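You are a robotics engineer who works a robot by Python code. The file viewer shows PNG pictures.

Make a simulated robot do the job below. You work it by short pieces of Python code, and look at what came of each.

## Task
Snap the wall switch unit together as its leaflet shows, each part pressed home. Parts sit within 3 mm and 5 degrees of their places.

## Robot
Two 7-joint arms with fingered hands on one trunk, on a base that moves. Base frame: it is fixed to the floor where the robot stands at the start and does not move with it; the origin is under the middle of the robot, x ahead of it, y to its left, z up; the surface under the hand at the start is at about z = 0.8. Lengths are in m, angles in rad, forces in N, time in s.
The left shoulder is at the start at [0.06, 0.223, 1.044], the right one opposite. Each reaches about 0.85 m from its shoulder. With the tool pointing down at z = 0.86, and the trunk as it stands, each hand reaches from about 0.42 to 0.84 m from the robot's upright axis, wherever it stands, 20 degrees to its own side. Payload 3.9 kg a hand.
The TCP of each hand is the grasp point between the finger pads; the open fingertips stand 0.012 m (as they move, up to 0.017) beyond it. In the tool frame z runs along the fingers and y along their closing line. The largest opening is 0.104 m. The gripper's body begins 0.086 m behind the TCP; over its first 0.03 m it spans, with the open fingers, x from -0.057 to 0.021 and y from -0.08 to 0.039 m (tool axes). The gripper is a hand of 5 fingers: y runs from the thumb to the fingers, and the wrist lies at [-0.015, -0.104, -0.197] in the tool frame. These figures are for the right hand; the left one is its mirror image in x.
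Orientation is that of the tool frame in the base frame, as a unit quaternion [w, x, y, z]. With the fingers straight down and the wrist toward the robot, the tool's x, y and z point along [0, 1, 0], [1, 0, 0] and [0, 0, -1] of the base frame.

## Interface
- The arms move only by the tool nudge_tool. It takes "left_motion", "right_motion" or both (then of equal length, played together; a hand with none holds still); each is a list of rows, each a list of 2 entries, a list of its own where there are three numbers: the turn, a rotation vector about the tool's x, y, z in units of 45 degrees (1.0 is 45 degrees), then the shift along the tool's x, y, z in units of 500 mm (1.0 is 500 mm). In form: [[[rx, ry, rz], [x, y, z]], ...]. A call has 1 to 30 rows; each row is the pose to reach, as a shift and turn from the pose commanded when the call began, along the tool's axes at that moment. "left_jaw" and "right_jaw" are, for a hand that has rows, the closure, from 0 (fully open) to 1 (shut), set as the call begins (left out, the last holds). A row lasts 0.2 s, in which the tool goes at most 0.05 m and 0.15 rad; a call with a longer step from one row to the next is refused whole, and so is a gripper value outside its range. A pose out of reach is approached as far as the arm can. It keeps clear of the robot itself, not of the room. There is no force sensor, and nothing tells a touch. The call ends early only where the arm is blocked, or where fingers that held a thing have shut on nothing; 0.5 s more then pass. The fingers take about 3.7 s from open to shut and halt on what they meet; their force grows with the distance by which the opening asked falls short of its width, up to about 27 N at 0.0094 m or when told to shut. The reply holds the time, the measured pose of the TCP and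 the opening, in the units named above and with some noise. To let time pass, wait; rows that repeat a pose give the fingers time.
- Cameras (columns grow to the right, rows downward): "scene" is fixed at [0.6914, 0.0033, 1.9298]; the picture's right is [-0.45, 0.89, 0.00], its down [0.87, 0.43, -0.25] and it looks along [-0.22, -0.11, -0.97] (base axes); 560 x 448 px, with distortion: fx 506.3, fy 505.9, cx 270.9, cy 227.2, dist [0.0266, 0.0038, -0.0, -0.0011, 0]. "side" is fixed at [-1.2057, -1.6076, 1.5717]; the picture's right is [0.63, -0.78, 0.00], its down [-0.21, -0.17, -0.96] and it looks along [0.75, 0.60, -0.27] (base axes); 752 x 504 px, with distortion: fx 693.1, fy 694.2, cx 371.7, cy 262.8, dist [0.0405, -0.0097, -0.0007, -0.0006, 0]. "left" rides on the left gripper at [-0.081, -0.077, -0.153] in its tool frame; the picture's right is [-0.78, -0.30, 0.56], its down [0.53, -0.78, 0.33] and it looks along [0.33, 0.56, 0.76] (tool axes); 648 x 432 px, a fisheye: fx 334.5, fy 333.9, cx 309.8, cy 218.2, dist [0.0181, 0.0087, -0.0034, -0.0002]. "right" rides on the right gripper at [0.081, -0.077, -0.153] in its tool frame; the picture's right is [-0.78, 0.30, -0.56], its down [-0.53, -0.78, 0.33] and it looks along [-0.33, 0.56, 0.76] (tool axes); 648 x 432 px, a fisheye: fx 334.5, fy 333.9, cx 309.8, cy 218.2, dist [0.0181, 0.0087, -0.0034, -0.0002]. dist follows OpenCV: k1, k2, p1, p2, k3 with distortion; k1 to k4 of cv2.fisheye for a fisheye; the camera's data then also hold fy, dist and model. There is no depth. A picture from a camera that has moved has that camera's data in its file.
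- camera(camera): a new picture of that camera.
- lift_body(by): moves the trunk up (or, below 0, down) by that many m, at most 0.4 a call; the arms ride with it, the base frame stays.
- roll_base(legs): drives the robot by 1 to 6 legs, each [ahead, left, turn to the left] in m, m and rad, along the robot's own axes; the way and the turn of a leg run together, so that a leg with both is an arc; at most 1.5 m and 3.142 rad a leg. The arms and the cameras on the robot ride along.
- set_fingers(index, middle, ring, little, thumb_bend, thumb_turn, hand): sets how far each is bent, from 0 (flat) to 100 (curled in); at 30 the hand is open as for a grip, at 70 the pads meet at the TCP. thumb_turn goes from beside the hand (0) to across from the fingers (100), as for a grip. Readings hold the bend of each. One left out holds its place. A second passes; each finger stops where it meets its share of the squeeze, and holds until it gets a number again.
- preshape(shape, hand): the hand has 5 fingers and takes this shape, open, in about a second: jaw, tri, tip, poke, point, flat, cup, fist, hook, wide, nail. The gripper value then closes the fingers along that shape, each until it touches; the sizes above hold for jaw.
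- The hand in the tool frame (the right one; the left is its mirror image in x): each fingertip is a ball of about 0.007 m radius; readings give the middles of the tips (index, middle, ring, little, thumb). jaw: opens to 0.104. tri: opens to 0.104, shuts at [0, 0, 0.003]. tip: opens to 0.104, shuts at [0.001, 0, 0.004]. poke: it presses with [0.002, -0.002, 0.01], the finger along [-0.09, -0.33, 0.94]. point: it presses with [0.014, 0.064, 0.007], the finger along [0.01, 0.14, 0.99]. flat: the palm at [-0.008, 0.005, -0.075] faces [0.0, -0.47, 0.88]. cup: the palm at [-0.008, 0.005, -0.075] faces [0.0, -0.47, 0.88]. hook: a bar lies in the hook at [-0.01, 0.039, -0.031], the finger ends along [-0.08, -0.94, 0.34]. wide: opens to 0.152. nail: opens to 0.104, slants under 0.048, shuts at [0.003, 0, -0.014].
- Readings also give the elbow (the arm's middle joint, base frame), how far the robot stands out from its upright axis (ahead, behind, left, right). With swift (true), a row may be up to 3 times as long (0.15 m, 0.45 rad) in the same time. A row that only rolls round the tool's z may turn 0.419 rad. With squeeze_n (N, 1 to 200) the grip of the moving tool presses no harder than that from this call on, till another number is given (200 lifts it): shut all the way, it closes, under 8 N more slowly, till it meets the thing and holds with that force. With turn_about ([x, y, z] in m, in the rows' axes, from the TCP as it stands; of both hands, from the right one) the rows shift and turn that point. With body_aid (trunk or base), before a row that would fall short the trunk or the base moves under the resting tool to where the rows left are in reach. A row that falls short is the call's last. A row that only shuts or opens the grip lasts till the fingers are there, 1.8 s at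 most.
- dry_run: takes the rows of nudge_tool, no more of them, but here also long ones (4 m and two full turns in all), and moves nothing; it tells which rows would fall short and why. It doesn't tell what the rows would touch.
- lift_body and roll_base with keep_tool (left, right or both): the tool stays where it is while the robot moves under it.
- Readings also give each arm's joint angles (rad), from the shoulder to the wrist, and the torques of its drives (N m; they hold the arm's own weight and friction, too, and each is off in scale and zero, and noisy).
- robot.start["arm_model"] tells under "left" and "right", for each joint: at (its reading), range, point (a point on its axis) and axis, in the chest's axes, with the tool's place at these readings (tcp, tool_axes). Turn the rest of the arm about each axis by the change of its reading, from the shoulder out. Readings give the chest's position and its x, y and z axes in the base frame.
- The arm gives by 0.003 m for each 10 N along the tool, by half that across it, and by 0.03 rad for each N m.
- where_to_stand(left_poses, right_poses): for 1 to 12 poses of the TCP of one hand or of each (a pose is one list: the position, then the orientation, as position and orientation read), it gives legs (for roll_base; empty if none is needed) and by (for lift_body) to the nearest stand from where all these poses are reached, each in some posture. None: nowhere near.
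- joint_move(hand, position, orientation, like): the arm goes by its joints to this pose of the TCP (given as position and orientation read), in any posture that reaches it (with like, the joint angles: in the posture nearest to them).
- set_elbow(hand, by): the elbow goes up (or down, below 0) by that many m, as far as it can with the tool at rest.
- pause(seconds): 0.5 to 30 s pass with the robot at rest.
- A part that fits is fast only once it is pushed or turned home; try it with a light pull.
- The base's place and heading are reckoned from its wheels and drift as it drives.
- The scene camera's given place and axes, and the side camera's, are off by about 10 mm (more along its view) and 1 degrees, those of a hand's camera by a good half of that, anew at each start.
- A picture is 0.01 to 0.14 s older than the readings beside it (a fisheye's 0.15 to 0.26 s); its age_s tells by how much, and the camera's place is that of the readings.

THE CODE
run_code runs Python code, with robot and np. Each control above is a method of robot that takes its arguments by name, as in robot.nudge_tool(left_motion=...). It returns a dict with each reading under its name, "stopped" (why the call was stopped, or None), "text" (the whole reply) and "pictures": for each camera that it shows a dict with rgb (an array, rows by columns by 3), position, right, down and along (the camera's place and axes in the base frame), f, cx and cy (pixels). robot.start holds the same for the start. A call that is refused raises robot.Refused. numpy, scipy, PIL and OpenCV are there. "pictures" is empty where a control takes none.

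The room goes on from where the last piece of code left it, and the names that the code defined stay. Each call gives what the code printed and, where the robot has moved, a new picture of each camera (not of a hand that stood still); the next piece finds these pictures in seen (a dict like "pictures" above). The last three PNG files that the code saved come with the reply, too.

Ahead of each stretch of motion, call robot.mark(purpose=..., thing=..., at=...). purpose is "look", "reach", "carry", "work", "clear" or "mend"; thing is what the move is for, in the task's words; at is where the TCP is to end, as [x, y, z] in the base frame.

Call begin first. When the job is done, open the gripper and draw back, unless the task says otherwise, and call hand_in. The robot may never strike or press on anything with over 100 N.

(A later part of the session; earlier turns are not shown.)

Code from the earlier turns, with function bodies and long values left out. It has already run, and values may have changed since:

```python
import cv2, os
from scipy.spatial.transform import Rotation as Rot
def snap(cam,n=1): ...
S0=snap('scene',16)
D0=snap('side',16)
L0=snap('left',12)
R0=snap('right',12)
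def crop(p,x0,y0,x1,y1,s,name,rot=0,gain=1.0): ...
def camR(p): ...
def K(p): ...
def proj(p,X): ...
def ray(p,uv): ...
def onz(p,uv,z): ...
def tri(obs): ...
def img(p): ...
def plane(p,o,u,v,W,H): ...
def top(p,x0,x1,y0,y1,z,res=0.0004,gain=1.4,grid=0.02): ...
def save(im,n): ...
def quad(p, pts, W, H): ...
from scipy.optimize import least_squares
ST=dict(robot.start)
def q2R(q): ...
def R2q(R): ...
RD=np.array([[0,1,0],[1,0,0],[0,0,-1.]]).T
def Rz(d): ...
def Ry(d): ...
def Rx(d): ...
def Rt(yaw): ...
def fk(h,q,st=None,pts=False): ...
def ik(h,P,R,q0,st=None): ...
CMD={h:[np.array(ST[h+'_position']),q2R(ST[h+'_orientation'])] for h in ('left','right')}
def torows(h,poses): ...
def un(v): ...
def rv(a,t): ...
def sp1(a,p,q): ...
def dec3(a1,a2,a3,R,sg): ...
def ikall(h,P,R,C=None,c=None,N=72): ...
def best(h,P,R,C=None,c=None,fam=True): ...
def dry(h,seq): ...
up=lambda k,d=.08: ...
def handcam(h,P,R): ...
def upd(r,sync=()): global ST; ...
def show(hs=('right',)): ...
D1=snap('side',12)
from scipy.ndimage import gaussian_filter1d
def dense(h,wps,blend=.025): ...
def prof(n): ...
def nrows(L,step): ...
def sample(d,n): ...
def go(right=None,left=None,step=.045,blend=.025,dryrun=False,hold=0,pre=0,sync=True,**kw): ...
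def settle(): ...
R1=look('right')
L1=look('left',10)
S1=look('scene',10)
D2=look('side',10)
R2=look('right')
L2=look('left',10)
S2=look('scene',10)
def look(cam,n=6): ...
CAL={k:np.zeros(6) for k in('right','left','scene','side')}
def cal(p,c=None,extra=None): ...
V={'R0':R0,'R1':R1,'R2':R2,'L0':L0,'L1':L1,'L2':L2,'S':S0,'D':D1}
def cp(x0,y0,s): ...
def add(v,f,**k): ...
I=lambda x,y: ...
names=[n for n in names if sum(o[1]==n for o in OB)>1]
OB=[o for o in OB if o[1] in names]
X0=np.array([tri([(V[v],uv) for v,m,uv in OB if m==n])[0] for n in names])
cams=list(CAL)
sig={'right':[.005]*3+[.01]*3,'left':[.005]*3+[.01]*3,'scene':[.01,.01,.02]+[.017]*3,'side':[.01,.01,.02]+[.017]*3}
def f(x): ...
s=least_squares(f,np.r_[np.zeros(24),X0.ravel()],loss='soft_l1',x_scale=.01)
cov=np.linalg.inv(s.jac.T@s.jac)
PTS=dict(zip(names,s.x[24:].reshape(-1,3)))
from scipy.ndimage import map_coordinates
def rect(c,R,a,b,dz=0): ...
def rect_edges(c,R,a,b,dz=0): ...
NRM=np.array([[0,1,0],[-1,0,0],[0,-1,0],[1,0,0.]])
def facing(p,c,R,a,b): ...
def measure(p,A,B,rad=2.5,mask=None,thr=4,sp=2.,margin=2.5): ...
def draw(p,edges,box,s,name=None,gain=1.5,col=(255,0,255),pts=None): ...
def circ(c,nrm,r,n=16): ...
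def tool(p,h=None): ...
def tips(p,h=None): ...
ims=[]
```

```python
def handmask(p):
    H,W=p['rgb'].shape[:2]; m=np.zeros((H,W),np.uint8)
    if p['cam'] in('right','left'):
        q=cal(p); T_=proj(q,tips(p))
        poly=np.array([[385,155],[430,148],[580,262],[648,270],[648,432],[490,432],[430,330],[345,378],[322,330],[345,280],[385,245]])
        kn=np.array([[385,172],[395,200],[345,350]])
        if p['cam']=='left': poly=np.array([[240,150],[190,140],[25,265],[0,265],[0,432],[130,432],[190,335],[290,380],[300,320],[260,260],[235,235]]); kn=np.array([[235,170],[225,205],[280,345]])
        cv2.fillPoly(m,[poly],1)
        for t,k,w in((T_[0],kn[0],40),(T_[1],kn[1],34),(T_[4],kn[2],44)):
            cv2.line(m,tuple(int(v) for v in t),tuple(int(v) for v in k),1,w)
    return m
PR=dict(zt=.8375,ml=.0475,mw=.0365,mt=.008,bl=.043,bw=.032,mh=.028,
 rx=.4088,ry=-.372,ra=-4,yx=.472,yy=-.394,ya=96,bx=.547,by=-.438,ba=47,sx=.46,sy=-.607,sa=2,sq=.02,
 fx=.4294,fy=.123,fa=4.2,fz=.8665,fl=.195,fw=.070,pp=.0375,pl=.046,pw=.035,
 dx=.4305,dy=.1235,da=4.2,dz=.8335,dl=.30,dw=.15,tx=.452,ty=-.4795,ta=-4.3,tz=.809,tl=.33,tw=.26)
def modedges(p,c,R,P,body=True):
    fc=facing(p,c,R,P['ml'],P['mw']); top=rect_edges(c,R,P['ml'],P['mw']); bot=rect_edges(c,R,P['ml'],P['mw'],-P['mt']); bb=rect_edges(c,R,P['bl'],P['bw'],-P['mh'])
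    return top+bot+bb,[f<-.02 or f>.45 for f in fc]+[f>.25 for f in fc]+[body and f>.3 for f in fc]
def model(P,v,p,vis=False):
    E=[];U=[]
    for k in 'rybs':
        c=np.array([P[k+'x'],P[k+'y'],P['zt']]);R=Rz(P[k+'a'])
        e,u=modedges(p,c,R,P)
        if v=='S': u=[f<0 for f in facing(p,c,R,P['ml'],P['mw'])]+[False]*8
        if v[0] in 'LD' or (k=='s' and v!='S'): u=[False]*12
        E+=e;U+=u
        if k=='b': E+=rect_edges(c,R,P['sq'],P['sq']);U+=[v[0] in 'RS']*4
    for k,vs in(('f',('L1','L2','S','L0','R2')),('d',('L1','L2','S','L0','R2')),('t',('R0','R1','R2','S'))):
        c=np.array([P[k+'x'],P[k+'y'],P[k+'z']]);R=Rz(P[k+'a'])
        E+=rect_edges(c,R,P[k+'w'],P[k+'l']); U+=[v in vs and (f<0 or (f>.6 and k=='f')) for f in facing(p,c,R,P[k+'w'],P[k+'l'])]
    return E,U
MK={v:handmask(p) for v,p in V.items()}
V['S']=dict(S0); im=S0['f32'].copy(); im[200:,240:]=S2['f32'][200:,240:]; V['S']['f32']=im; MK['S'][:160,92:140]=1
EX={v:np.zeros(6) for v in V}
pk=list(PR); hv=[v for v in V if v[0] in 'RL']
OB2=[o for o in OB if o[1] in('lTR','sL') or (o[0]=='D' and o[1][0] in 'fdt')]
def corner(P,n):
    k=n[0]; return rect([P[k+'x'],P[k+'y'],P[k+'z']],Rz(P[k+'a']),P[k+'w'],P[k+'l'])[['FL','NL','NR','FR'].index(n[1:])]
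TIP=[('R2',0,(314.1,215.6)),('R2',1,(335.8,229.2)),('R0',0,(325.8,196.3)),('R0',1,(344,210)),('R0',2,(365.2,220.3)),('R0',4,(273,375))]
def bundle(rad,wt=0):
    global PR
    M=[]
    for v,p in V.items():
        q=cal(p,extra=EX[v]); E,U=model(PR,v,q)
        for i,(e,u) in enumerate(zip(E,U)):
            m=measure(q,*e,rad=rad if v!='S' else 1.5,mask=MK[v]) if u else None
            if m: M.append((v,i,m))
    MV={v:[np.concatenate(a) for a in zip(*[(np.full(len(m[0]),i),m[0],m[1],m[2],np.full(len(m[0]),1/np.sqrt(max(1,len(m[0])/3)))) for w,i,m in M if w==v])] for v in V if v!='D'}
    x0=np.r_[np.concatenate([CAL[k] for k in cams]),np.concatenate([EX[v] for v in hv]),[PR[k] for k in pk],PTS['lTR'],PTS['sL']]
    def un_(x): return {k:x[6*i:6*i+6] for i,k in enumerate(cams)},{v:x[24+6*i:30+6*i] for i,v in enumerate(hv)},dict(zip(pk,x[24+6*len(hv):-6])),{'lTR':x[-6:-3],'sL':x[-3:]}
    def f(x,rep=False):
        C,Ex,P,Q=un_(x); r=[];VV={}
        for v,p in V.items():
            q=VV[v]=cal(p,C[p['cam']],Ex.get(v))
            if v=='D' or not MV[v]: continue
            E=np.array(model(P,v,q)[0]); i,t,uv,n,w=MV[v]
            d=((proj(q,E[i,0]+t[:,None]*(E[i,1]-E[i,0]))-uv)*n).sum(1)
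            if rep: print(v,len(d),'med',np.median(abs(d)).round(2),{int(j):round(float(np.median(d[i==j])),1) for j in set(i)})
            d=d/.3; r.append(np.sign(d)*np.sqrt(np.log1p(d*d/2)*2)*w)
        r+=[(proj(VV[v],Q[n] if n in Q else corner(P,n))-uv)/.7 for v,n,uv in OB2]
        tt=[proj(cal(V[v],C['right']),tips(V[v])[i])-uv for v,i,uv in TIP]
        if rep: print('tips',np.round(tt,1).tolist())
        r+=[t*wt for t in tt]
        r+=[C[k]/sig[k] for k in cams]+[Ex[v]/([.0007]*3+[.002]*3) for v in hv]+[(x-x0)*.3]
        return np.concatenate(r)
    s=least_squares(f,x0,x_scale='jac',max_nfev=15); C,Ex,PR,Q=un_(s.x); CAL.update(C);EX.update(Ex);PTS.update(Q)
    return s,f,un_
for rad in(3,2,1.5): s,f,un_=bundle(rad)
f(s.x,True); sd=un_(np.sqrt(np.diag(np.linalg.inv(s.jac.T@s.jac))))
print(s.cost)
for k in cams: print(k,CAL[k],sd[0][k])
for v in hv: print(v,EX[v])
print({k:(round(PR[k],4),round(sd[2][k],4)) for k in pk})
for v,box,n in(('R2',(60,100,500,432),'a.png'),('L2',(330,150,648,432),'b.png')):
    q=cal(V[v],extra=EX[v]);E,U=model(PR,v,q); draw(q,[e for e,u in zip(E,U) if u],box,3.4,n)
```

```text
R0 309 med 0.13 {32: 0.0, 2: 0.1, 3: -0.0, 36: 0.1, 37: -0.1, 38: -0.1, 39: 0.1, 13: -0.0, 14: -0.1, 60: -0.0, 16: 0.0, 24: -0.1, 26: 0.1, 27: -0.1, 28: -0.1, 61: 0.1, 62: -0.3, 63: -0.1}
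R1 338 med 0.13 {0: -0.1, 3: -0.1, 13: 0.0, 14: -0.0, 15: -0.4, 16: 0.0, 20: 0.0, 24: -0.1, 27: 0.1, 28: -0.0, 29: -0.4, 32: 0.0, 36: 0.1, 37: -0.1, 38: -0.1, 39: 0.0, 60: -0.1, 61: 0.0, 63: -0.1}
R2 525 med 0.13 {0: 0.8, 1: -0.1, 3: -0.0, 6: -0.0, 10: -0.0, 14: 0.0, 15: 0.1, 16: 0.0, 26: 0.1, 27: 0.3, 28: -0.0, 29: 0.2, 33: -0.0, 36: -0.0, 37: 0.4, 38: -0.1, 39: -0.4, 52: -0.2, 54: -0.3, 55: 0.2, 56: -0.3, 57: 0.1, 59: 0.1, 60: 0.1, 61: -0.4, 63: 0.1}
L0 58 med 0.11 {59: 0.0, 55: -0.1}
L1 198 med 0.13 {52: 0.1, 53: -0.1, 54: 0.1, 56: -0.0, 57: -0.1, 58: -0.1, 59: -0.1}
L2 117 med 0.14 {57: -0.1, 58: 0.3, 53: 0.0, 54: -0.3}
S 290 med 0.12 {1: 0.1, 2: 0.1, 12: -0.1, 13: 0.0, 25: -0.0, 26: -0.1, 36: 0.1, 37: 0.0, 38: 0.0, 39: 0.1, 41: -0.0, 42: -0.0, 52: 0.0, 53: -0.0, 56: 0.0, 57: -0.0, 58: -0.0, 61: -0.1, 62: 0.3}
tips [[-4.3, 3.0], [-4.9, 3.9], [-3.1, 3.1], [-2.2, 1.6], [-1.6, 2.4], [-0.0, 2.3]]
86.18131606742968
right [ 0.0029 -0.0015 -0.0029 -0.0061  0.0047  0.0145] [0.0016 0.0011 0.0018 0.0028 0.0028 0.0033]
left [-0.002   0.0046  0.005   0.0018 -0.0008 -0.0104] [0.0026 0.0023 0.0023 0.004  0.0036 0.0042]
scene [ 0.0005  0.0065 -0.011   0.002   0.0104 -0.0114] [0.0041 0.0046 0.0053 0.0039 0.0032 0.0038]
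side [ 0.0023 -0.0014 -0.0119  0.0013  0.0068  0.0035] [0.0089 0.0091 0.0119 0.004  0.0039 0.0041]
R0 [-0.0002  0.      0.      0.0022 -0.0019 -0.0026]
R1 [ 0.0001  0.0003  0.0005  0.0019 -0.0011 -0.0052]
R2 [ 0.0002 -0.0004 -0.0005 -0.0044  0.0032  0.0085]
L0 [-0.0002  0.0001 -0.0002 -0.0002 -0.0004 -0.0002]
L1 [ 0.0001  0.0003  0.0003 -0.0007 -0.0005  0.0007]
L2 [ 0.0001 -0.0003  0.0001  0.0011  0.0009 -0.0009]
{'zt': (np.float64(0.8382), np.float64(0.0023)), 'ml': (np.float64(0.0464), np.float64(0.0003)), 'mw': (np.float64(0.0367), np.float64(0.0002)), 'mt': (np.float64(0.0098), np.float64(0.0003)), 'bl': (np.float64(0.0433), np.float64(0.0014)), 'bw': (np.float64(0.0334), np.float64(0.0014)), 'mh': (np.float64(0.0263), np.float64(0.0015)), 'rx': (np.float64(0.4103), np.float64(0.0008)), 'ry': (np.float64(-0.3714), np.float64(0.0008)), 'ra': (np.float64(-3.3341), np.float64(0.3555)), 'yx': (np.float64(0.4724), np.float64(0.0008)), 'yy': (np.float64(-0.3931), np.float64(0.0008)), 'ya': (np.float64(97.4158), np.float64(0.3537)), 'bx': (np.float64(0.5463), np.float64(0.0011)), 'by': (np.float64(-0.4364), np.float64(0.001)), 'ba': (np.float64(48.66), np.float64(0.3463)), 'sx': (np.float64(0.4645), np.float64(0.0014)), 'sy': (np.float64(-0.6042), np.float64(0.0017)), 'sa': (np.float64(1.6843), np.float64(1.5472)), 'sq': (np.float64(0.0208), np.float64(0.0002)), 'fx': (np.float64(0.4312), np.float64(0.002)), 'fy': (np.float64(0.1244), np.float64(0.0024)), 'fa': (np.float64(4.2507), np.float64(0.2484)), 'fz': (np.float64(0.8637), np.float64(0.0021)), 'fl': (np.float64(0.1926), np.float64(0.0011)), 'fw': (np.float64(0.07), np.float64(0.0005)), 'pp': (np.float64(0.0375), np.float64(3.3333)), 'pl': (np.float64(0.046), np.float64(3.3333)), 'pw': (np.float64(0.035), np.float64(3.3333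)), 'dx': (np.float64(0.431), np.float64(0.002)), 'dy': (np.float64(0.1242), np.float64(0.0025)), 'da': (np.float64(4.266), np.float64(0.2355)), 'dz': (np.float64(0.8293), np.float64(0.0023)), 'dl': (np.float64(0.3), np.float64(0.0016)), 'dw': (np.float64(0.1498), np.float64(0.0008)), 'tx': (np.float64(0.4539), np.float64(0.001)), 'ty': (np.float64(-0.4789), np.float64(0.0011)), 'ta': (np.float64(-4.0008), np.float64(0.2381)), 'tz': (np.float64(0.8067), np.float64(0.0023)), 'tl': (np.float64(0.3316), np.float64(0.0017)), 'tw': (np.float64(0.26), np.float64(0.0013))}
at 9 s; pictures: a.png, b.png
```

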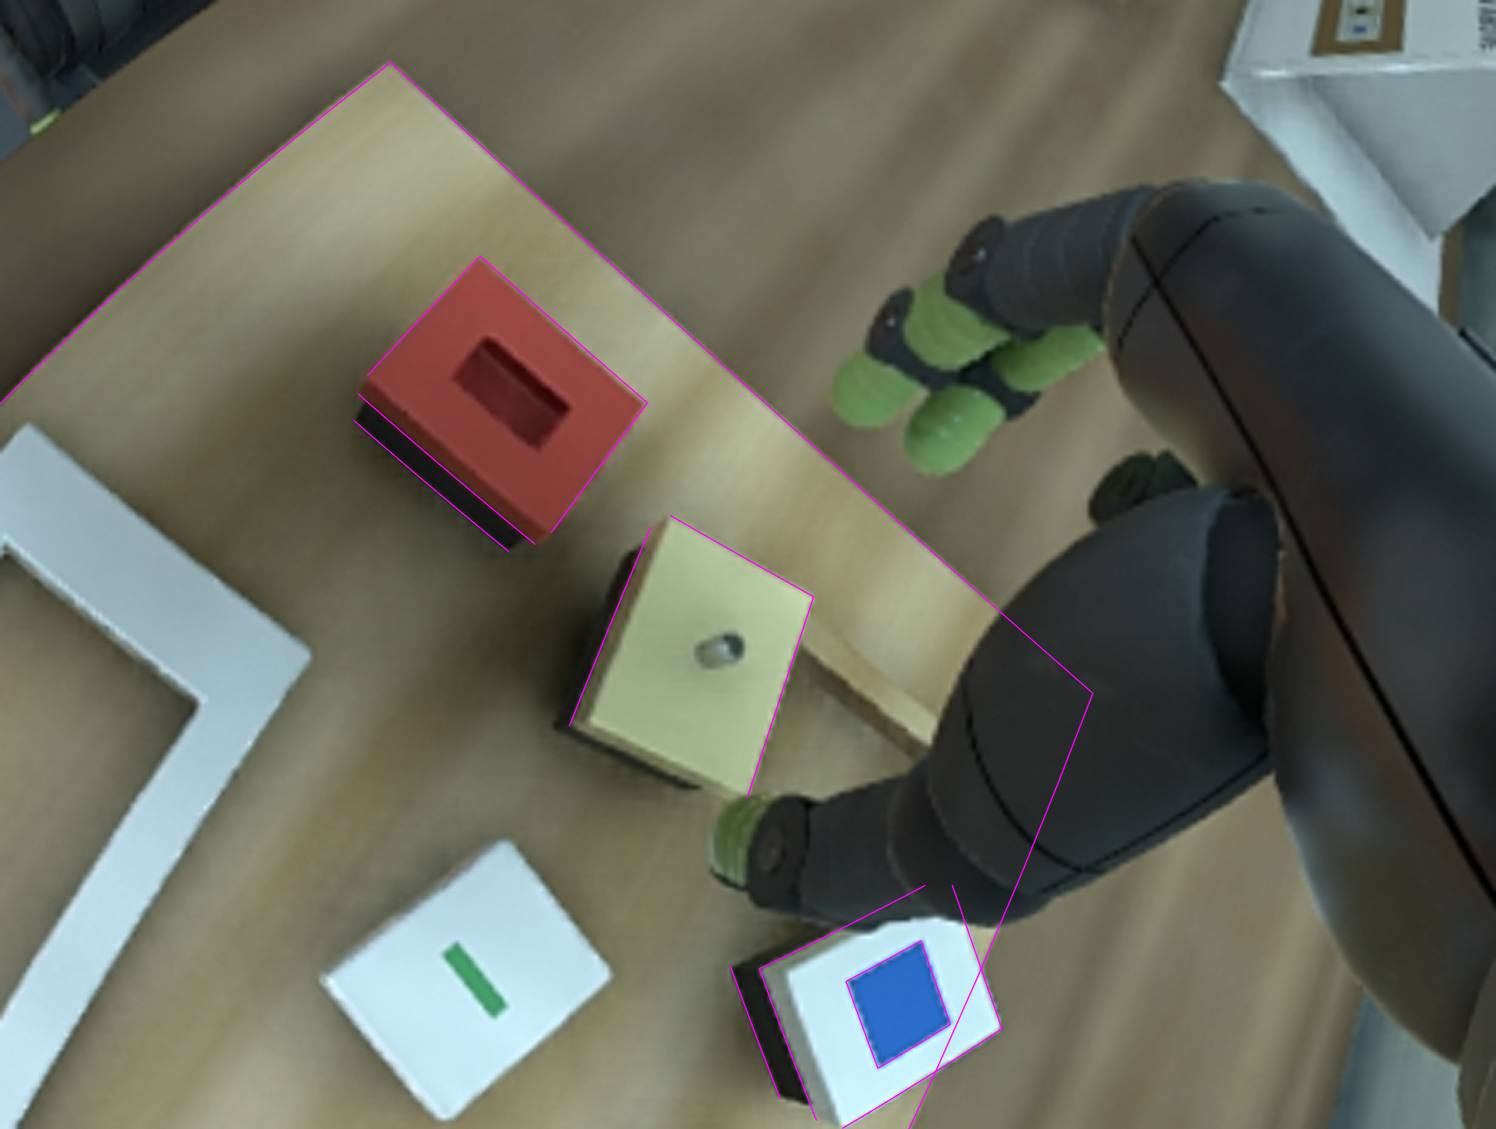

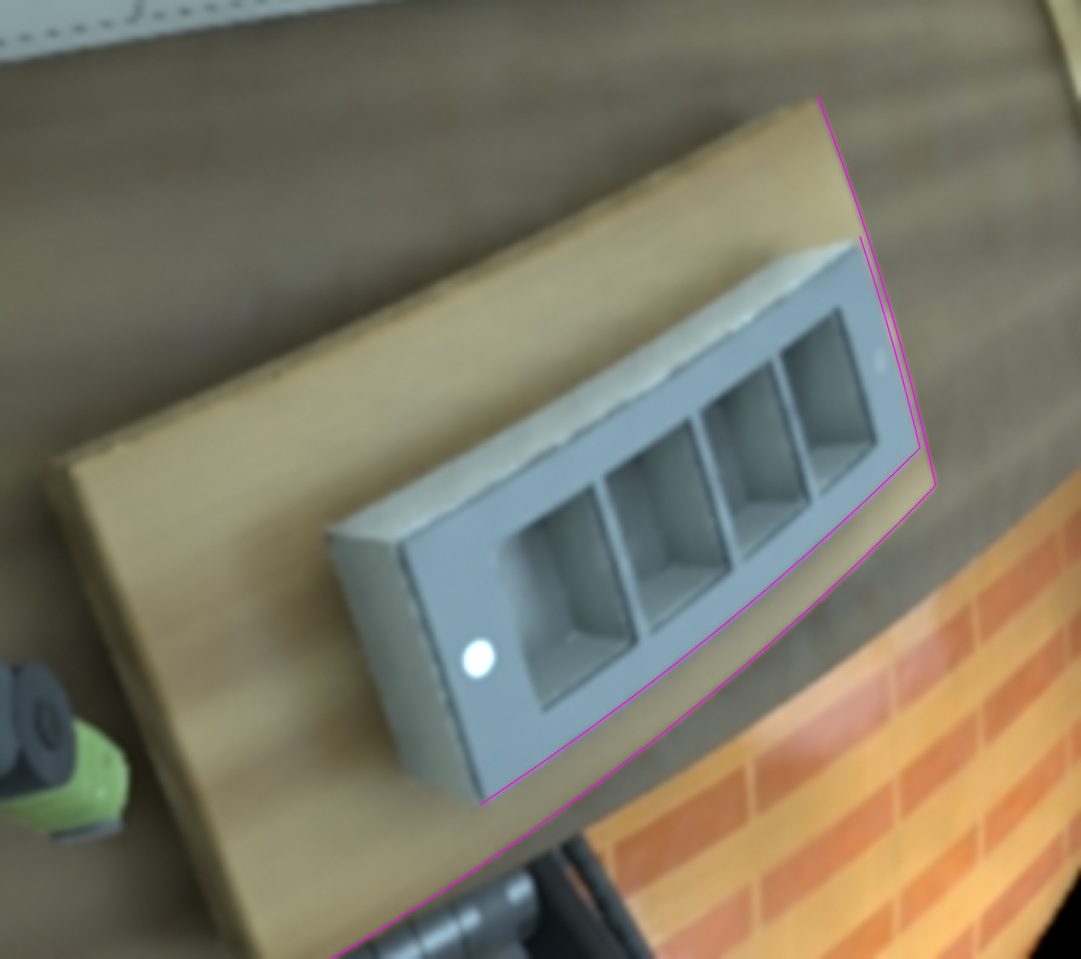

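```python
import inspect
EXS=[.0008]*3+[.005]*3
def bundle(rad,wt=0):
    global PR
    M=[]; pk=list(PR); hv=[v for v in V if v[0] in 'RL']
    for v,p in V.items():
        q=cal(p,extra=EX[v]); E,U=model(PR,v,q)
        for i,(e,u) in enumerate(zip(E,U)):
            m=measure(q,*e,rad=rad if v!='S' else 1.5,mask=MK[v]) if u else None
            if m: M.append((v,i,m))
    MV={v:[np.concatenate(a) for a in zip(*[(np.full(len(m[0]),i),m[0],m[1],m[2],np.full(len(m[0]),1/np.sqrt(max(1,len(m[0])/3)))) for w,i,m in M if w==v])] for v in V if v!='D'}
    x0=np.r_[np.concatenate([CAL[k] for k in cams]),np.concatenate([EX[v] for v in hv]),[PR[k] for k in pk],PTS['lTR'],PTS['sL']]
    def un_(x): return {k:x[6*i:6*i+6] for i,k in enumerate(cams)},{v:x[24+6*i:30+6*i] for i,v in enumerate(hv)},dict(zip(pk,x[24+6*len(hv):-6])),{'lTR':x[-6:-3],'sL':x[-3:]}
    def f(x,rep=False):
        C,Ex,P,Q=un_(x); r=[];VV={}
        for v,p in V.items():
            q=VV[v]=cal(p,C[p['cam']],Ex.get(v))
            if v=='D' or not MV[v]: continue
            E=np.array(model(P,v,q)[0]); i,t,uv,n,w=MV[v]
            d=((proj(q,E[i,0]+t[:,None]*(E[i,1]-E[i,0]))-uv)*n).sum(1)
            if rep: print(v,len(d),'med',np.median(abs(d)).round(2),{int(j):round(float(np.median(d[i==j])),1) for j in set(i) if abs(np.median(d[i==j]))>.3})
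            d=d/.3; r.append(np.sign(d)*np.sqrt(np.log1p(d*d/2)*2)*w)
        r+=[(proj(VV[v],Q[n] if n in Q else corner(P,n))-uv)/.7 for v,n,uv in OB2]
        tt=[proj(cal(nomcam(V[v]),C['right']),tips(V[v])[i])-uv for v,i,uv in TIP]
        if rep: print('tips',np.round(tt,1).tolist())
        r+=[t*wt for t in tt]
        r+=[C[k]/sig[k] for k in cams]+[Ex[v]/EXS for v in hv]+[(x-x0)*.3]
        return np.concatenate(r)
    s=least_squares(f,x0,x_scale='jac',max_nfev=15); C,Ex,PR,Q=un_(s.x); CAL.update(C);EX.update(Ex);PTS.update(Q)
    return s,f,un_
MOUNT=(np.array([.081,-.077,-.153]),Rot.from_rotvec([-.6725,.672,2.5063]).as_matrix())
def nomcam(p,PRr=None):
    P,R=PRr or tool(p); q=dict(p); q['position']=P+R@MOUNT[0]; q['right'],q['down'],q['along']=(R@MOUNT[1]).T; return q
def report(s,f,un_):
    f(s.x,True); sd=un_(np.sqrt(np.diag(np.linalg.inv(s.jac.T@s.jac)))); print('cost',s.cost)
    for k in cams: print(k,CAL[k],sd[0][k])
    for v in sd[1]: print(v,EX[v])
    print(' '.join('%s=%.4f(%.4f)'%(k,PR[k],sd[2][k]) for k in PR))
report(*bundle(1.5,0)); report(*bundle(1.5,.5))
```

```text
R0 309 med 0.13 {62: -0.4}
R1 337 med 0.11 {15: -0.3}
R2 524 med 0.13 {0: 0.6, 27: 0.3}
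L0 58 med 0.11 {}
L1 198 med 0.14 {}
L2 121 med 0.13 {54: -1.3}
S 289 med 0.11 {}
tips [[-5.8, 1.9], [-6.3, 2.9], [-5.7, 3.9], [-4.7, 2.4], [-4.2, 3.3], [-3.9, 2.8]]
cost 68.4518003484924
right [ 0.0031 -0.0019 -0.0025 -0.0055  0.005   0.0118] [0.0018 0.0013 0.0022 0.0039 0.0038 0.0042]
left [-0.0026  0.0037  0.0052  0.0023 -0.002  -0.0088] [0.0029 0.0025 0.0027 0.0047 0.0045 0.0051]
scene [ 0.0006  0.0082 -0.0112  0.0024  0.0103 -0.0105] [0.0043 0.0048 0.0059 0.0041 0.0033 0.0042]
side [ 0.0022 -0.0015 -0.0095  0.0015  0.007   0.0031] [0.009  0.0091 0.0124 0.0041 0.0039 0.0042]
R0 [-0.0003  0.0001 -0.      0.0036 -0.0031 -0.0021]
R1 [ 0.0002  0.0003  0.0005  0.0021 -0.0013 -0.0053]
R2 [ 0.0002 -0.0004 -0.0006 -0.0071  0.0056  0.0104]
L0 [-0.0002  0.0001 -0.0003 -0.0009 -0.0023 -0.0002]
L1 [ 0.0002  0.0001  0.0003 -0.0009 -0.0009  0.0003]
L2 [ 0.     -0.0001  0.0001  0.0024  0.0026 -0.0024]
zt=0.8383(0.0027) ml=0.0464(0.0003) mw=0.0367(0.0002) mt=0.0099(0.0003) bl=0.0428(0.0015) bw=0.0326(0.0014) mh=0.0271(0.0015) rx=0.4111(0.0011) ry=-0.3710(0.0009) ra=-3.2611(0.3771) yx=0.4732(0.0011) yy=-0.3926(0.0010) ya=97.5073(0.3664) bx=0.5472(0.0013) by=-0.4359(0.0012) ba=48.6868(0.3575) sx=0.4653(0.0016) sy=-0.6037(0.0019) sa=1.6925(1.5364) sq=0.0209(0.0002) fx=0.4326(0.0023) fy=0.1248(0.0026) fa=4.2341(0.2710) fz=0.8638(0.0026) fl=0.1927(0.0011) fw=0.0700(0.0005) pp=0.0375(3.3333) pl=0.0460(3.3333) pw=0.0350(3.3333) dx=0.4326(0.0023) dy=0.1248(0.0027) da=4.2246(0.2608) dz=0.8295(0.0028) dl=0.3001(0.0017) dw=0.1498(0.0009) tx=0.4549(0.0013) ty=-0.4785(0.0013) ta=-3.8984(0.2589) tz=0.8071(0.0028) tl=0.3312(0.0019) tw=0.2598(0.0014)
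R0 309 med 0.13 {62: -0.4}
R1 337 med 0.13 {}
R2 514 med 0.13 {0: 0.6, 54: -0.3}
L0 59 med 0.1 {}
L1 199 med 0.14 {}
L2 121 med 0.08 {54: -1.5}
S 290 med 0.1 {}
tips [[-1.1, -1.1], [-1.5, 0.1], [-1.0, 0.9], [-0.1, -0.4], [0.5, 0.6], [1.0, 1.5]]
cost 68.81512085738672
right [ 0.0004 -0.0002 -0.0005 -0.006   0.004   0.0105] [0.0008 0.0009 0.0014 0.0035 0.0036 0.0039]
left [-0.0021  0.0043  0.007  -0.0014 -0.0019 -0.0061] [0.0027 0.0024 0.002  0.0047 0.0045 0.0051]
scene [-0.0014  0.0074 -0.0108  0.0018  0.0127 -0.013 ] [0.0044 0.0048 0.0052 0.0041 0.0035 0.0041]
side [ 0.0035 -0.0007 -0.0151  0.0004  0.0061  0.0033] [0.009  0.0091 0.0119 0.004  0.0039 0.0041]
R0 [ 0.      0.0001  0.0001  0.0043 -0.0008 -0.0024]
R1 [ 0.0003  0.0002  0.0006  0.0029  0.0002 -0.0051]
R2 [ 0.0002 -0.0007 -0.0005 -0.0052  0.0066  0.0113]
L0 [-0.0001  0.0001 -0.0003 -0.0013 -0.0007 -0.0001]
L1 [ 0.0003  0.0002  0.0002 -0.0015  0.0002  0.0008]
L2 [-0.0002 -0.0001  0.0003  0.0025  0.     -0.0022]
zt=0.8343(0.0016) ml=0.0466(0.0003) mw=0.0368(0.0002) mt=0.0098(0.0003) bl=0.0430(0.0014) bw=0.0328(0.0014) mh=0.0270(0.0015) rx=0.4103(0.0009) ry=-0.3714(0.0008) ra=-3.2268(0.3648) yx=0.4726(0.0010) yy=-0.3930(0.0008) ya=97.5578(0.3566) bx=0.5469(0.0013) by=-0.4363(0.0010) ba=48.7148(0.3472) sx=0.4652(0.0016) sy=-0.6043(0.0016) sa=1.7000(1.5425) sq=0.0209(0.0002) fx=0.4310(0.0022) fy=0.1255(0.0025) fa=4.2301(0.2633) fz=0.8604(0.0017) fl=0.1937(0.0011) fw=0.0707(0.0006) pp=0.0375(3.3333) pl=0.0460(3.3333) pw=0.0350(3.3333) dx=0.4307(0.0022) dy=0.1257(0.0026) da=4.1848(0.2532) dz=0.8260(0.0020) dl=0.3014(0.0017) dw=0.1508(0.0009) tx=0.4543(0.0012) ty=-0.4790(0.0011) ta=-3.8298(0.2454) tz=0.8034(0.0018) tl=0.3315(0.0018) tw=0.2601(0.0014)
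at 9 s; pictures: none, as the robot has not moved
```

```python
def truetool(q):
    c=CAL['right']; Rm=MOUNT[1]@Rot.from_rotvec(c[3:]).as_matrix(); R=camR(q)@Rm.T
    return q['position']-R@(MOUNT[0]+MOUNT[1]@c[:3]),R
def ypr(R): return Rot.from_matrix(R@RD.T).as_euler('ZYX',degrees=True).round(2)
Pt,Rr=truetool(cal(R2,extra=EX['R2'])); print(Pt,ypr(Rr),CMD['right'][0],ypr(CMD['right'][1]))
for v in('R0','R1'): a,b=truetool(cal(V[v],extra=EX[v])); print(v,(a-tool(V[v])[0])*1000,ypr(b))
OFF=CMD['right'][0]-Pt; print(OFF)
tgt=np.array([PR['yx'],PR['yy'],PR['zt']+.0005])
robot.mark(purpose='reach',thing='yellow dimmer module',at=tgt.tolist())
go(right=[(tgt+OFF,98)],step=.015,right_jaw=.42,sync=False)
R3=look('right')
crop(R3,180,150,460,400,5,'a.png',0,1.6)
```

```text
[ 0.4731 -0.3917  0.8841] [96.34 -0.24 -0.17] [ 0.4737 -0.3921  0.8827] [97.11 -0.22 -0.13]
R0 [ 0.589   1.2673 -1.2831] [ 0.22 -0.07  0.14]
R1 [ 0.3786  1.5826 -2.2144] [45.18 -0.07 -0.1 ]
[ 0.0006 -0.0004 -0.0014]
t 10.5 stopped None
right [ 0.4716 -0.3922  0.8337] err mm [-1.6  1.1  0.3] rot err deg [-0.33 -0.14  0.02] w 0.0595 
 q [0.86, 0.85, -0.529, 1.094, 1.599, -1.77, -1.658] elbow [0.1975, -0.4609, 1.0115] 
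 tq [13.1, 10.32, 4.69, 2.69, 0.55, 0.03, 0.01] bend [47.0, 47.0, 95.0, 96.0, 48.0, 100.0] 
 tips [[0.0094, 0.0373, 0.0044], [-0.0088, 0.0366, 0.0039], [-0.0251, -0.0061, -0.0552], [-0.0356, -0.0078, -0.0617], [0.0002, -0.0377, 0.003]]
at 10 s; pictures: scene, right, side, a.png
```

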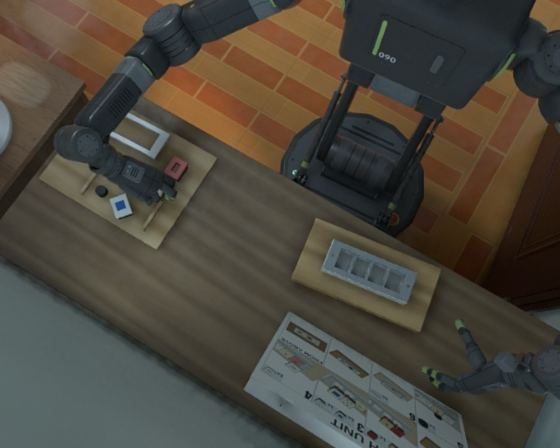

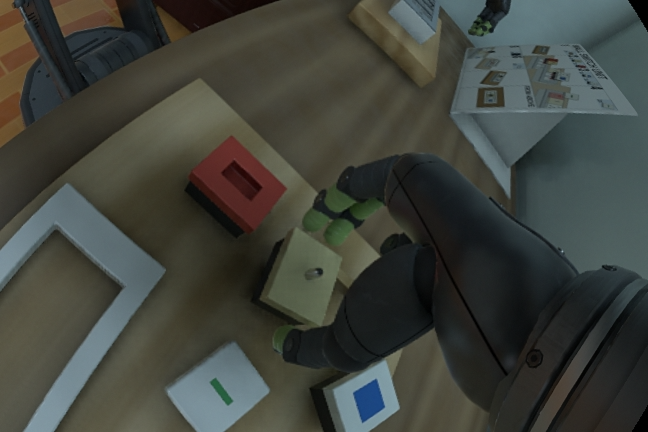

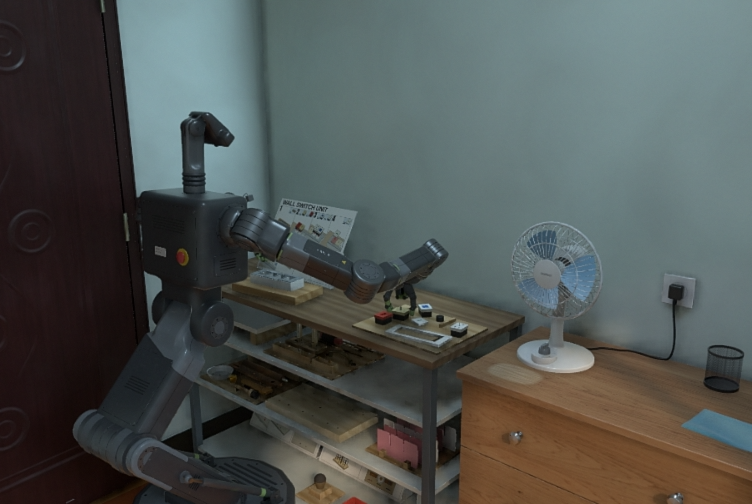

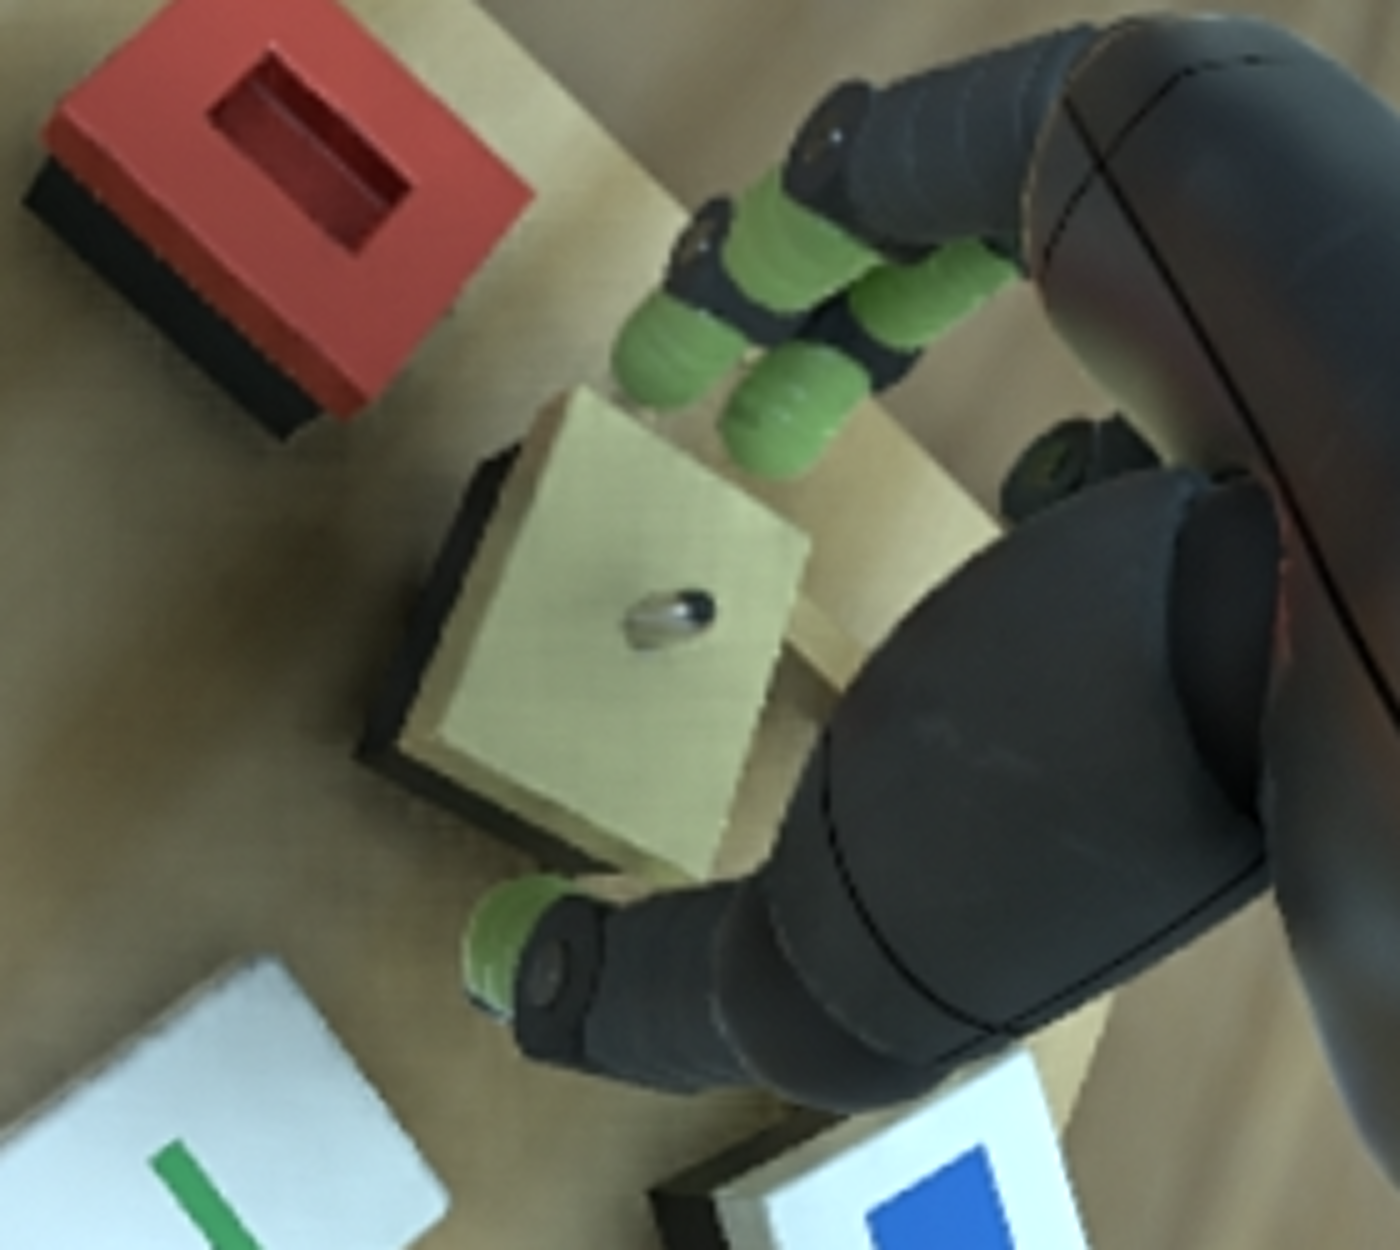

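```python
def addview(v,p,ex=None):
    V[v]=p; MK[v]=handmask(p); EX[v]=np.zeros(6) if ex is None else ex.copy()
USE={'r':{'R0','R1','R2','R3','S'},'y':{'R0','R1','R2','R3','S'},'b':{'R0','R1','R2','R3','S'},'s':{'S'},'f':{'L1','L2','S','L0','R2','R3'},'d':{'L1','L2','S','L0','R2','R3'},'t':{'R0','R1','R2','R3','S'}}
def model(P,v,p):
    E=[];U=[]
    for k in 'rybs':
        if v not in USE[k]: continue
        c=np.array([P[k+'x'],P[k+'y'],P['zt']]);R=Rz(P[k+'a'])
        e,u=modedges(p,c,R,P)
        if v=='S': u=[f<0 for f in facing(p,c,R,P['ml'],P['mw'])]+[False]*8
        E+=e;U+=u
        if k=='b': E+=rect_edges(c,R,P['sq'],P['sq']);U+=[True]*4
    for k in 'fdt':
        if v not in USE[k]: continue
        c=np.array([P[k+'x'],P[k+'y'],P[k+'z']]);R=Rz(P[k+'a'])
        E+=rect_edges(c,R,P[k+'w'],P[k+'l']); U+=[(f<0 or (f>.6 and k=='f')) for f in facing(p,c,R,P[k+'w'],P[k+'l'])]
    return E,U
addview('R3',R3,EX['R2']); bundle(3,.5); report(*bundle(1.5,.5))
Pt,Rr=truetool(cal(R3,extra=EX['R3'])); print(Pt,ypr(Rr),CMD['right'][0],'module in tool',Rr.T@(np.array([PR['yx'],PR['yy'],PR['zt']])-Pt))
```

```text
R0 308 med 0.13 {}
R1 339 med 0.13 {29: -0.3}
R2 513 med 0.14 {0: 0.4, 37: 0.3}
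L0 59 med 0.1 {}
L1 198 med 0.17 {}
L2 117 med 0.13 {2: -0.4, 6: 0.4}
S 289 med 0.1 {}
R3 621 med 0.17 {0: 0.9, 2: -0.9, 27: 0.3, 38: -0.3, 39: -0.5}
tips [[-1.0, -1.1], [-1.6, 0.1], [-1.0, 1.0], [-0.2, -0.3], [0.4, 0.7], [1.1, 0.7]]
cost 98.7017888775923
right [ 0.0006  0.0002 -0.0013 -0.0042  0.0029  0.0104] [0.0008 0.0008 0.0013 0.0032 0.0031 0.0037]
left [-0.0035  0.0041  0.0073 -0.0029 -0.0008 -0.0054] [0.0025 0.0024 0.0019 0.0048 0.0045 0.005 ]
scene [-0.0007  0.0087 -0.0132  0.0028  0.0127 -0.012 ] [0.0043 0.0047 0.0048 0.0041 0.0034 0.004 ]
side [ 0.0033 -0.0006 -0.0189  0.0003  0.0061  0.0037] [0.0089 0.0091 0.0112 0.004  0.0039 0.0041]
R0 [-0.      0.0002  0.0002  0.0024 -0.0002 -0.0015]
R1 [ 0.      0.0001  0.0006  0.0016  0.0004 -0.0039]
R2 [-0.0004 -0.0013  0.     -0.0071  0.0072  0.0125]
L0 [-0.0001  0.0001 -0.0003 -0.001  -0.0003  0.0003]
L1 [ 0.0003  0.0002  0.0001 -0.0016  0.      0.0012]
L2 [-0.0003 -0.0001  0.0004  0.0018  0.     -0.0028]
R3 [ 0.0009  0.0007 -0.0008  0.0042 -0.0016 -0.0035]
zt=0.8338(0.0014) ml=0.0467(0.0002) mw=0.0369(0.0002) mt=0.0096(0.0002) bl=0.0428(0.0006) bw=0.0327(0.0006) mh=0.0272(0.0006) rx=0.4098(0.0008) ry=-0.3714(0.0007) ra=-3.2670(0.3059) yx=0.4721(0.0009) yy=-0.3930(0.0007) ya=97.3850(0.3001) bx=0.5465(0.0011) by=-0.4365(0.0009) ba=48.6887(0.3043) sx=0.4644(0.0014) sy=-0.6050(0.0015) sa=1.8663(1.5670) sq=0.0210(0.0001) fx=0.4310(0.0021) fy=0.1267(0.0023) fa=4.1670(0.2575) fz=0.8598(0.0015) fl=0.1944(0.0010) fw=0.0710(0.0005) pp=0.0375(3.3333) pl=0.0460(3.3333) pw=0.0350(3.3333) dx=0.4307(0.0021) dy=0.1269(0.0024) da=4.1486(0.2477) dz=0.8256(0.0017) dl=0.3021(0.0015) dw=0.1511(0.0008) tx=0.4537(0.0010) ty=-0.4792(0.0010) ta=-3.8685(0.2376) tz=0.8029(0.0015) tl=0.3324(0.0015) tw=0.2608(0.0012)
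[ 0.4733 -0.3933  0.8342] [98.27  0.35 -0.2 ] [ 0.4732 -0.3933  0.8334] module in tool [0.0012 0.0005 0.0004]
at 10 s; pictures: none, as the robot has not moved
```

```python
Z=[[[0,0,0],[0,0,0]]]
def grip(j,sq=None,n=1):
    kw={} if sq is None else {'squeeze_n':sq}
    r=upd(robot.nudge_tool(right_motion=Z*n,right_jaw=j,**kw)); show(); return r
grip(1,15)
R4=look('right')
crop(R4,180,150,460,400,4,'a.png',0,1.6)
def FR(): return np.array([PR['fx'],PR['fy'],PR['fz']]),Rz(PR['fa'])
def ftop(q,dz=0,res=.00015,gain=1.7):
    c,R=FR(); W,H=int(.22/res),int(.09/res)
    im=np.ascontiguousarray(np.clip(plane(q,c+R@[.045,.11,dz],R@[0,-res,0],R@[-res,0,0],W,H)*gain,0,255).astype(np.uint8))
    for y in np.arange(-.1,.101,.01):
        for x in np.arange(-.04,.041,.01): cv2.circle(im,(int(round((.11-y)/res)),int(round((.045-x)/res))),2 if abs(x)<1e-6 or abs(y)<1e-6 else 1,(255,0,0),-1)
    return im
save(np.vstack([ftop(cal(L1,extra=EX['L1'])),ftop(cal(L2,extra=EX['L2']))]),'b.png')
```

```text
t 12.0 stopped None
right [ 0.4717 -0.3921  0.8339] err mm [-1.5  1.2  0.5] rot err deg [-0.33 -0.14  0.02] w 0.0402 
 q [0.86, 0.85, -0.529, 1.094, 1.599, -1.77, -1.658] elbow [0.1975, -0.4609, 1.0115] 
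 tq [13.34, 11.17, 4.68, 2.86, 0.57, -0.03, 0.03] bend [54.0, 54.0, 99.0, 100.0, 55.0, 100.0] 
 tips [[0.0085, 0.0287, 0.0042], [-0.0086, 0.028, 0.0041], [-0.025, -0.0071, -0.061], [-0.0364, -0.0068, -0.0666], [0.0, -0.0289, 0.0026]]
at 12 s; pictures: scene, right, side, a.png, b.png
```

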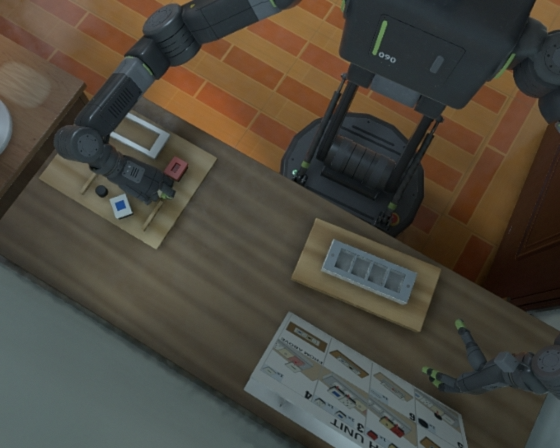

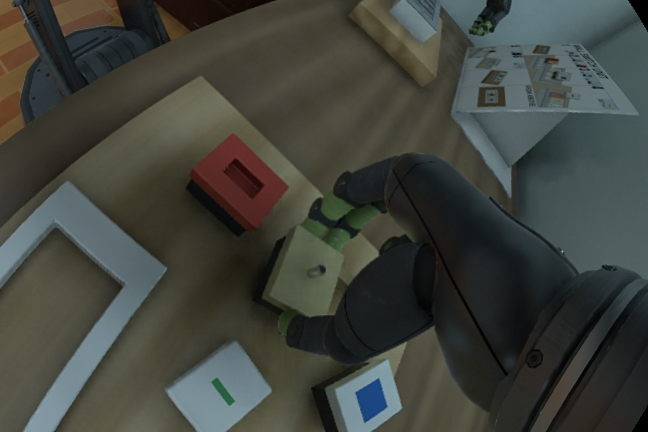

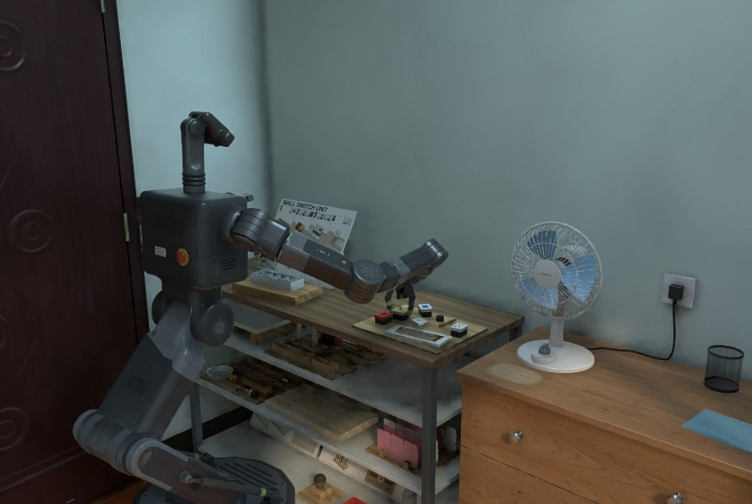

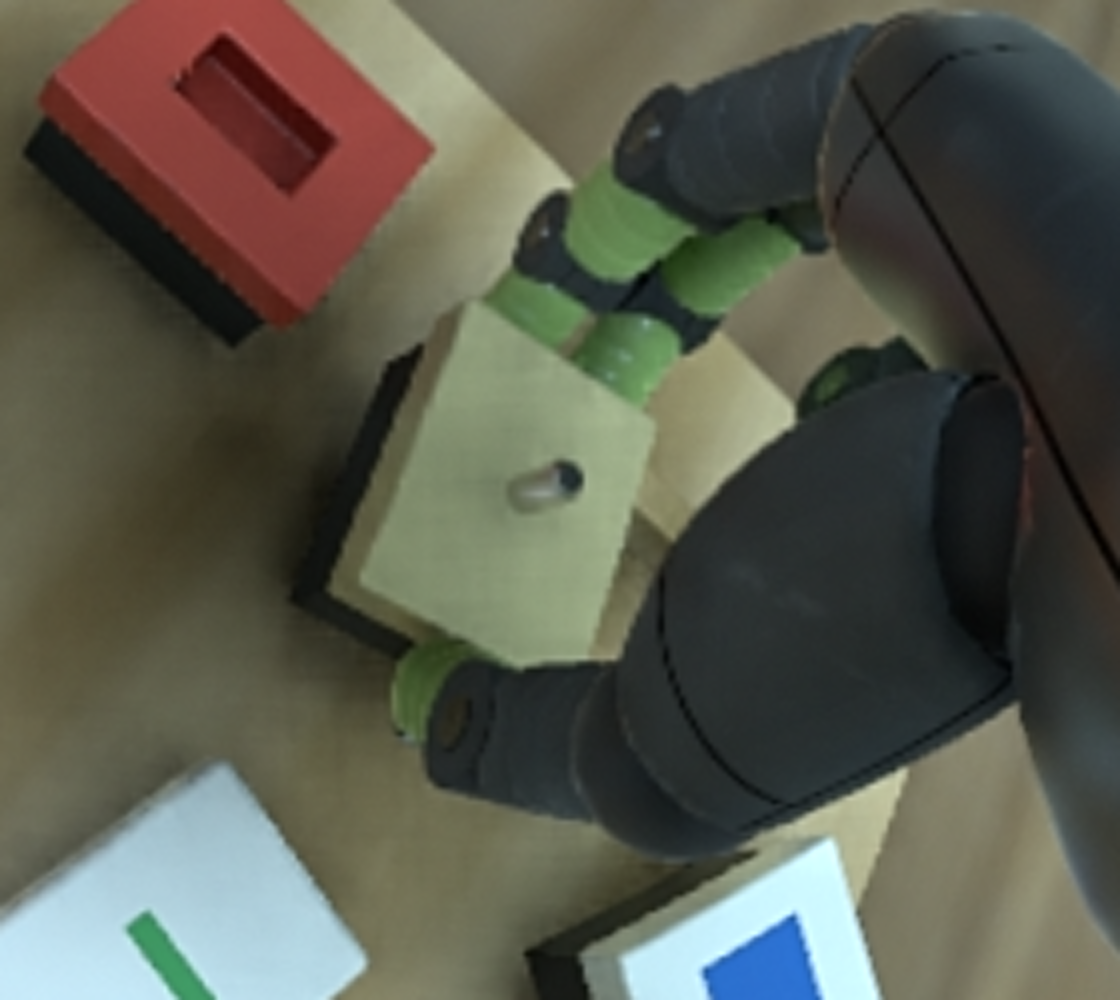

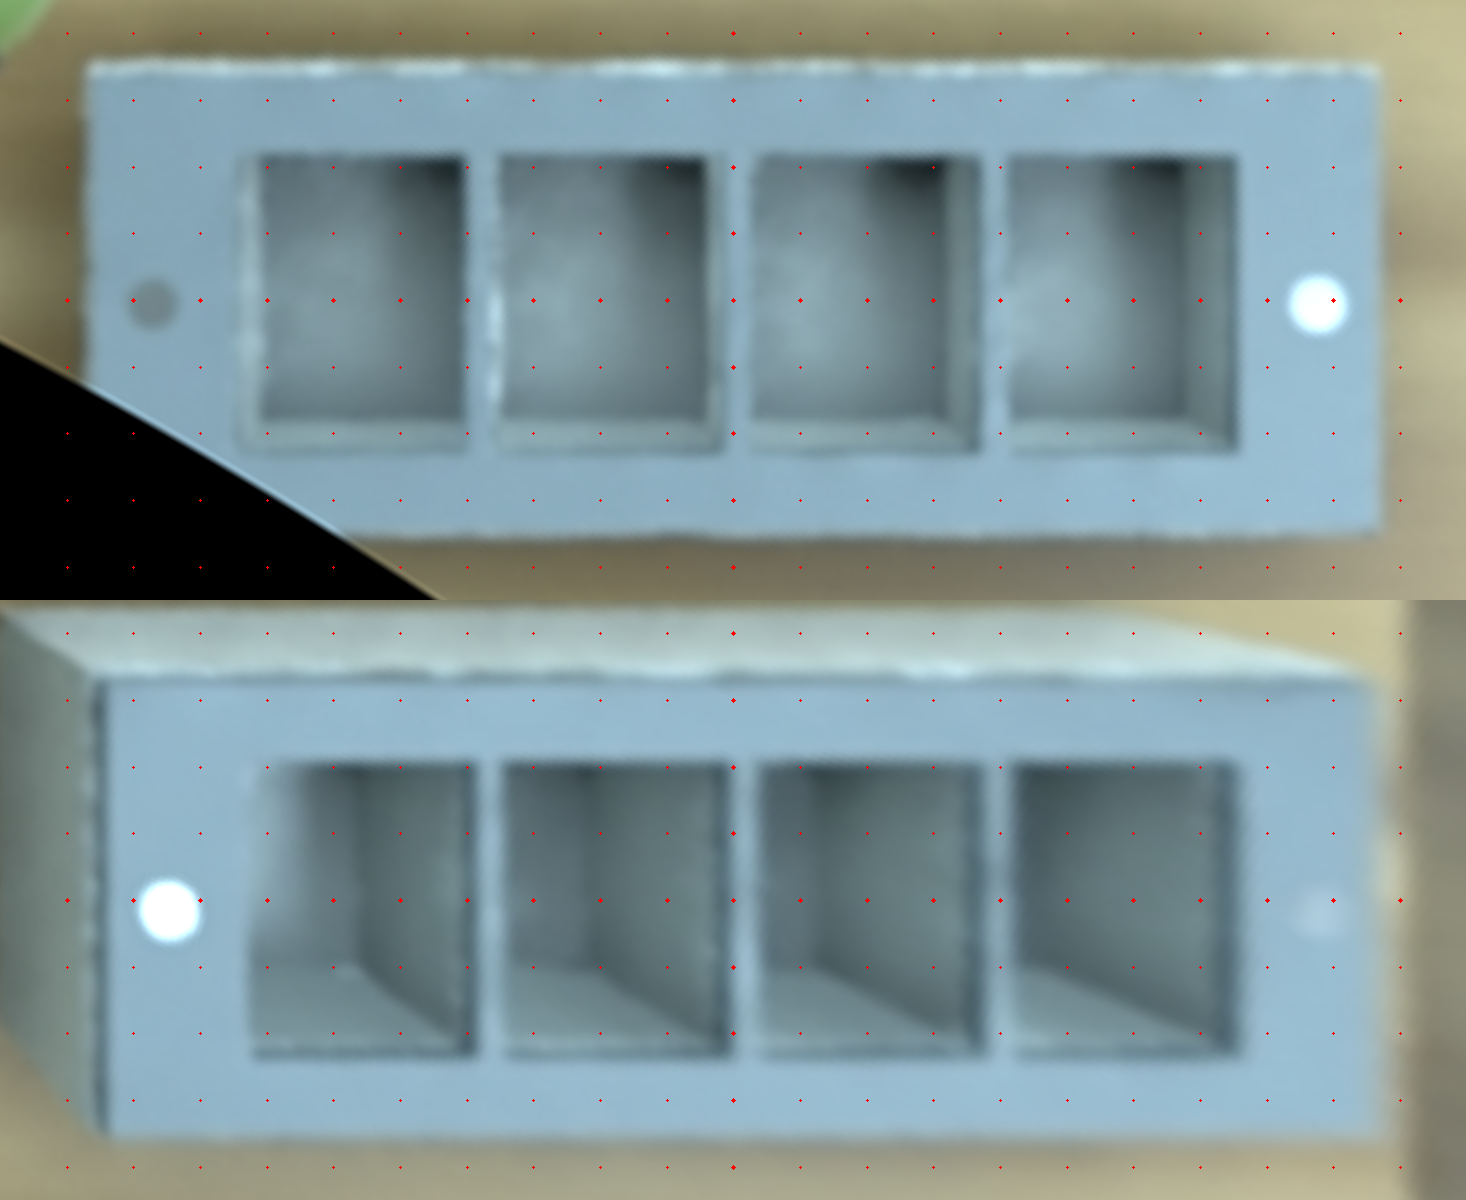

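```python
L3=look('left',10)
def pocket(i,dz=0):
    c,R=FR(); return c+R@[0,(2.5-i)*.038,dz]
robot.mark(purpose='carry',thing='yellow dimmer module',at=pocket(2,.015).tolist())
P0=CMD['right'][0].copy()
wp=[(P0+[0,0,.075],98),([.49,-.3,.93],80),(pocket(2,.07)+[0,-.02,0],4.2),(pocket(2,.042),4.2)]
_=go(right=wp,dryrun=True,blend=.015)
print(np.array([p for p,_r in _['right']]))
```

```text
18 every row is in reach
right fingertips at the last pose, as now bent (base frame): [[0.455, 0.157, 0.895], [0.456, 0.139, 0.895], [0.423, 0.12, 0.96], [0.423, 0.11, 0.966], [0.399, 0.143, 0.896]]
[[ 0.4732 -0.3933  0.8422]
 [ 0.4732 -0.3933  0.8635]
 [ 0.4735 -0.3915  0.8958]
 [ 0.4785 -0.3639  0.9151]
 [ 0.4855 -0.3248  0.9242]
 [ 0.4875 -0.2844  0.9298]
 [ 0.4818 -0.2421  0.93  ]
 [ 0.4758 -0.1997  0.93  ]
 [ 0.4698 -0.1573  0.9299]
 [ 0.4637 -0.1149  0.9299]
 [ 0.4577 -0.0725  0.9299]
 [ 0.4517 -0.0301  0.9299]
 [ 0.4457  0.0123  0.9299]
 [ 0.4397  0.0547  0.9299]
 [ 0.4337  0.097   0.9297]
 [ 0.4302  0.1265  0.923 ]
 [ 0.4297  0.1404  0.9088]
 [ 0.4296  0.1456  0.9018]]
at 12 s; pictures: scene, side
```

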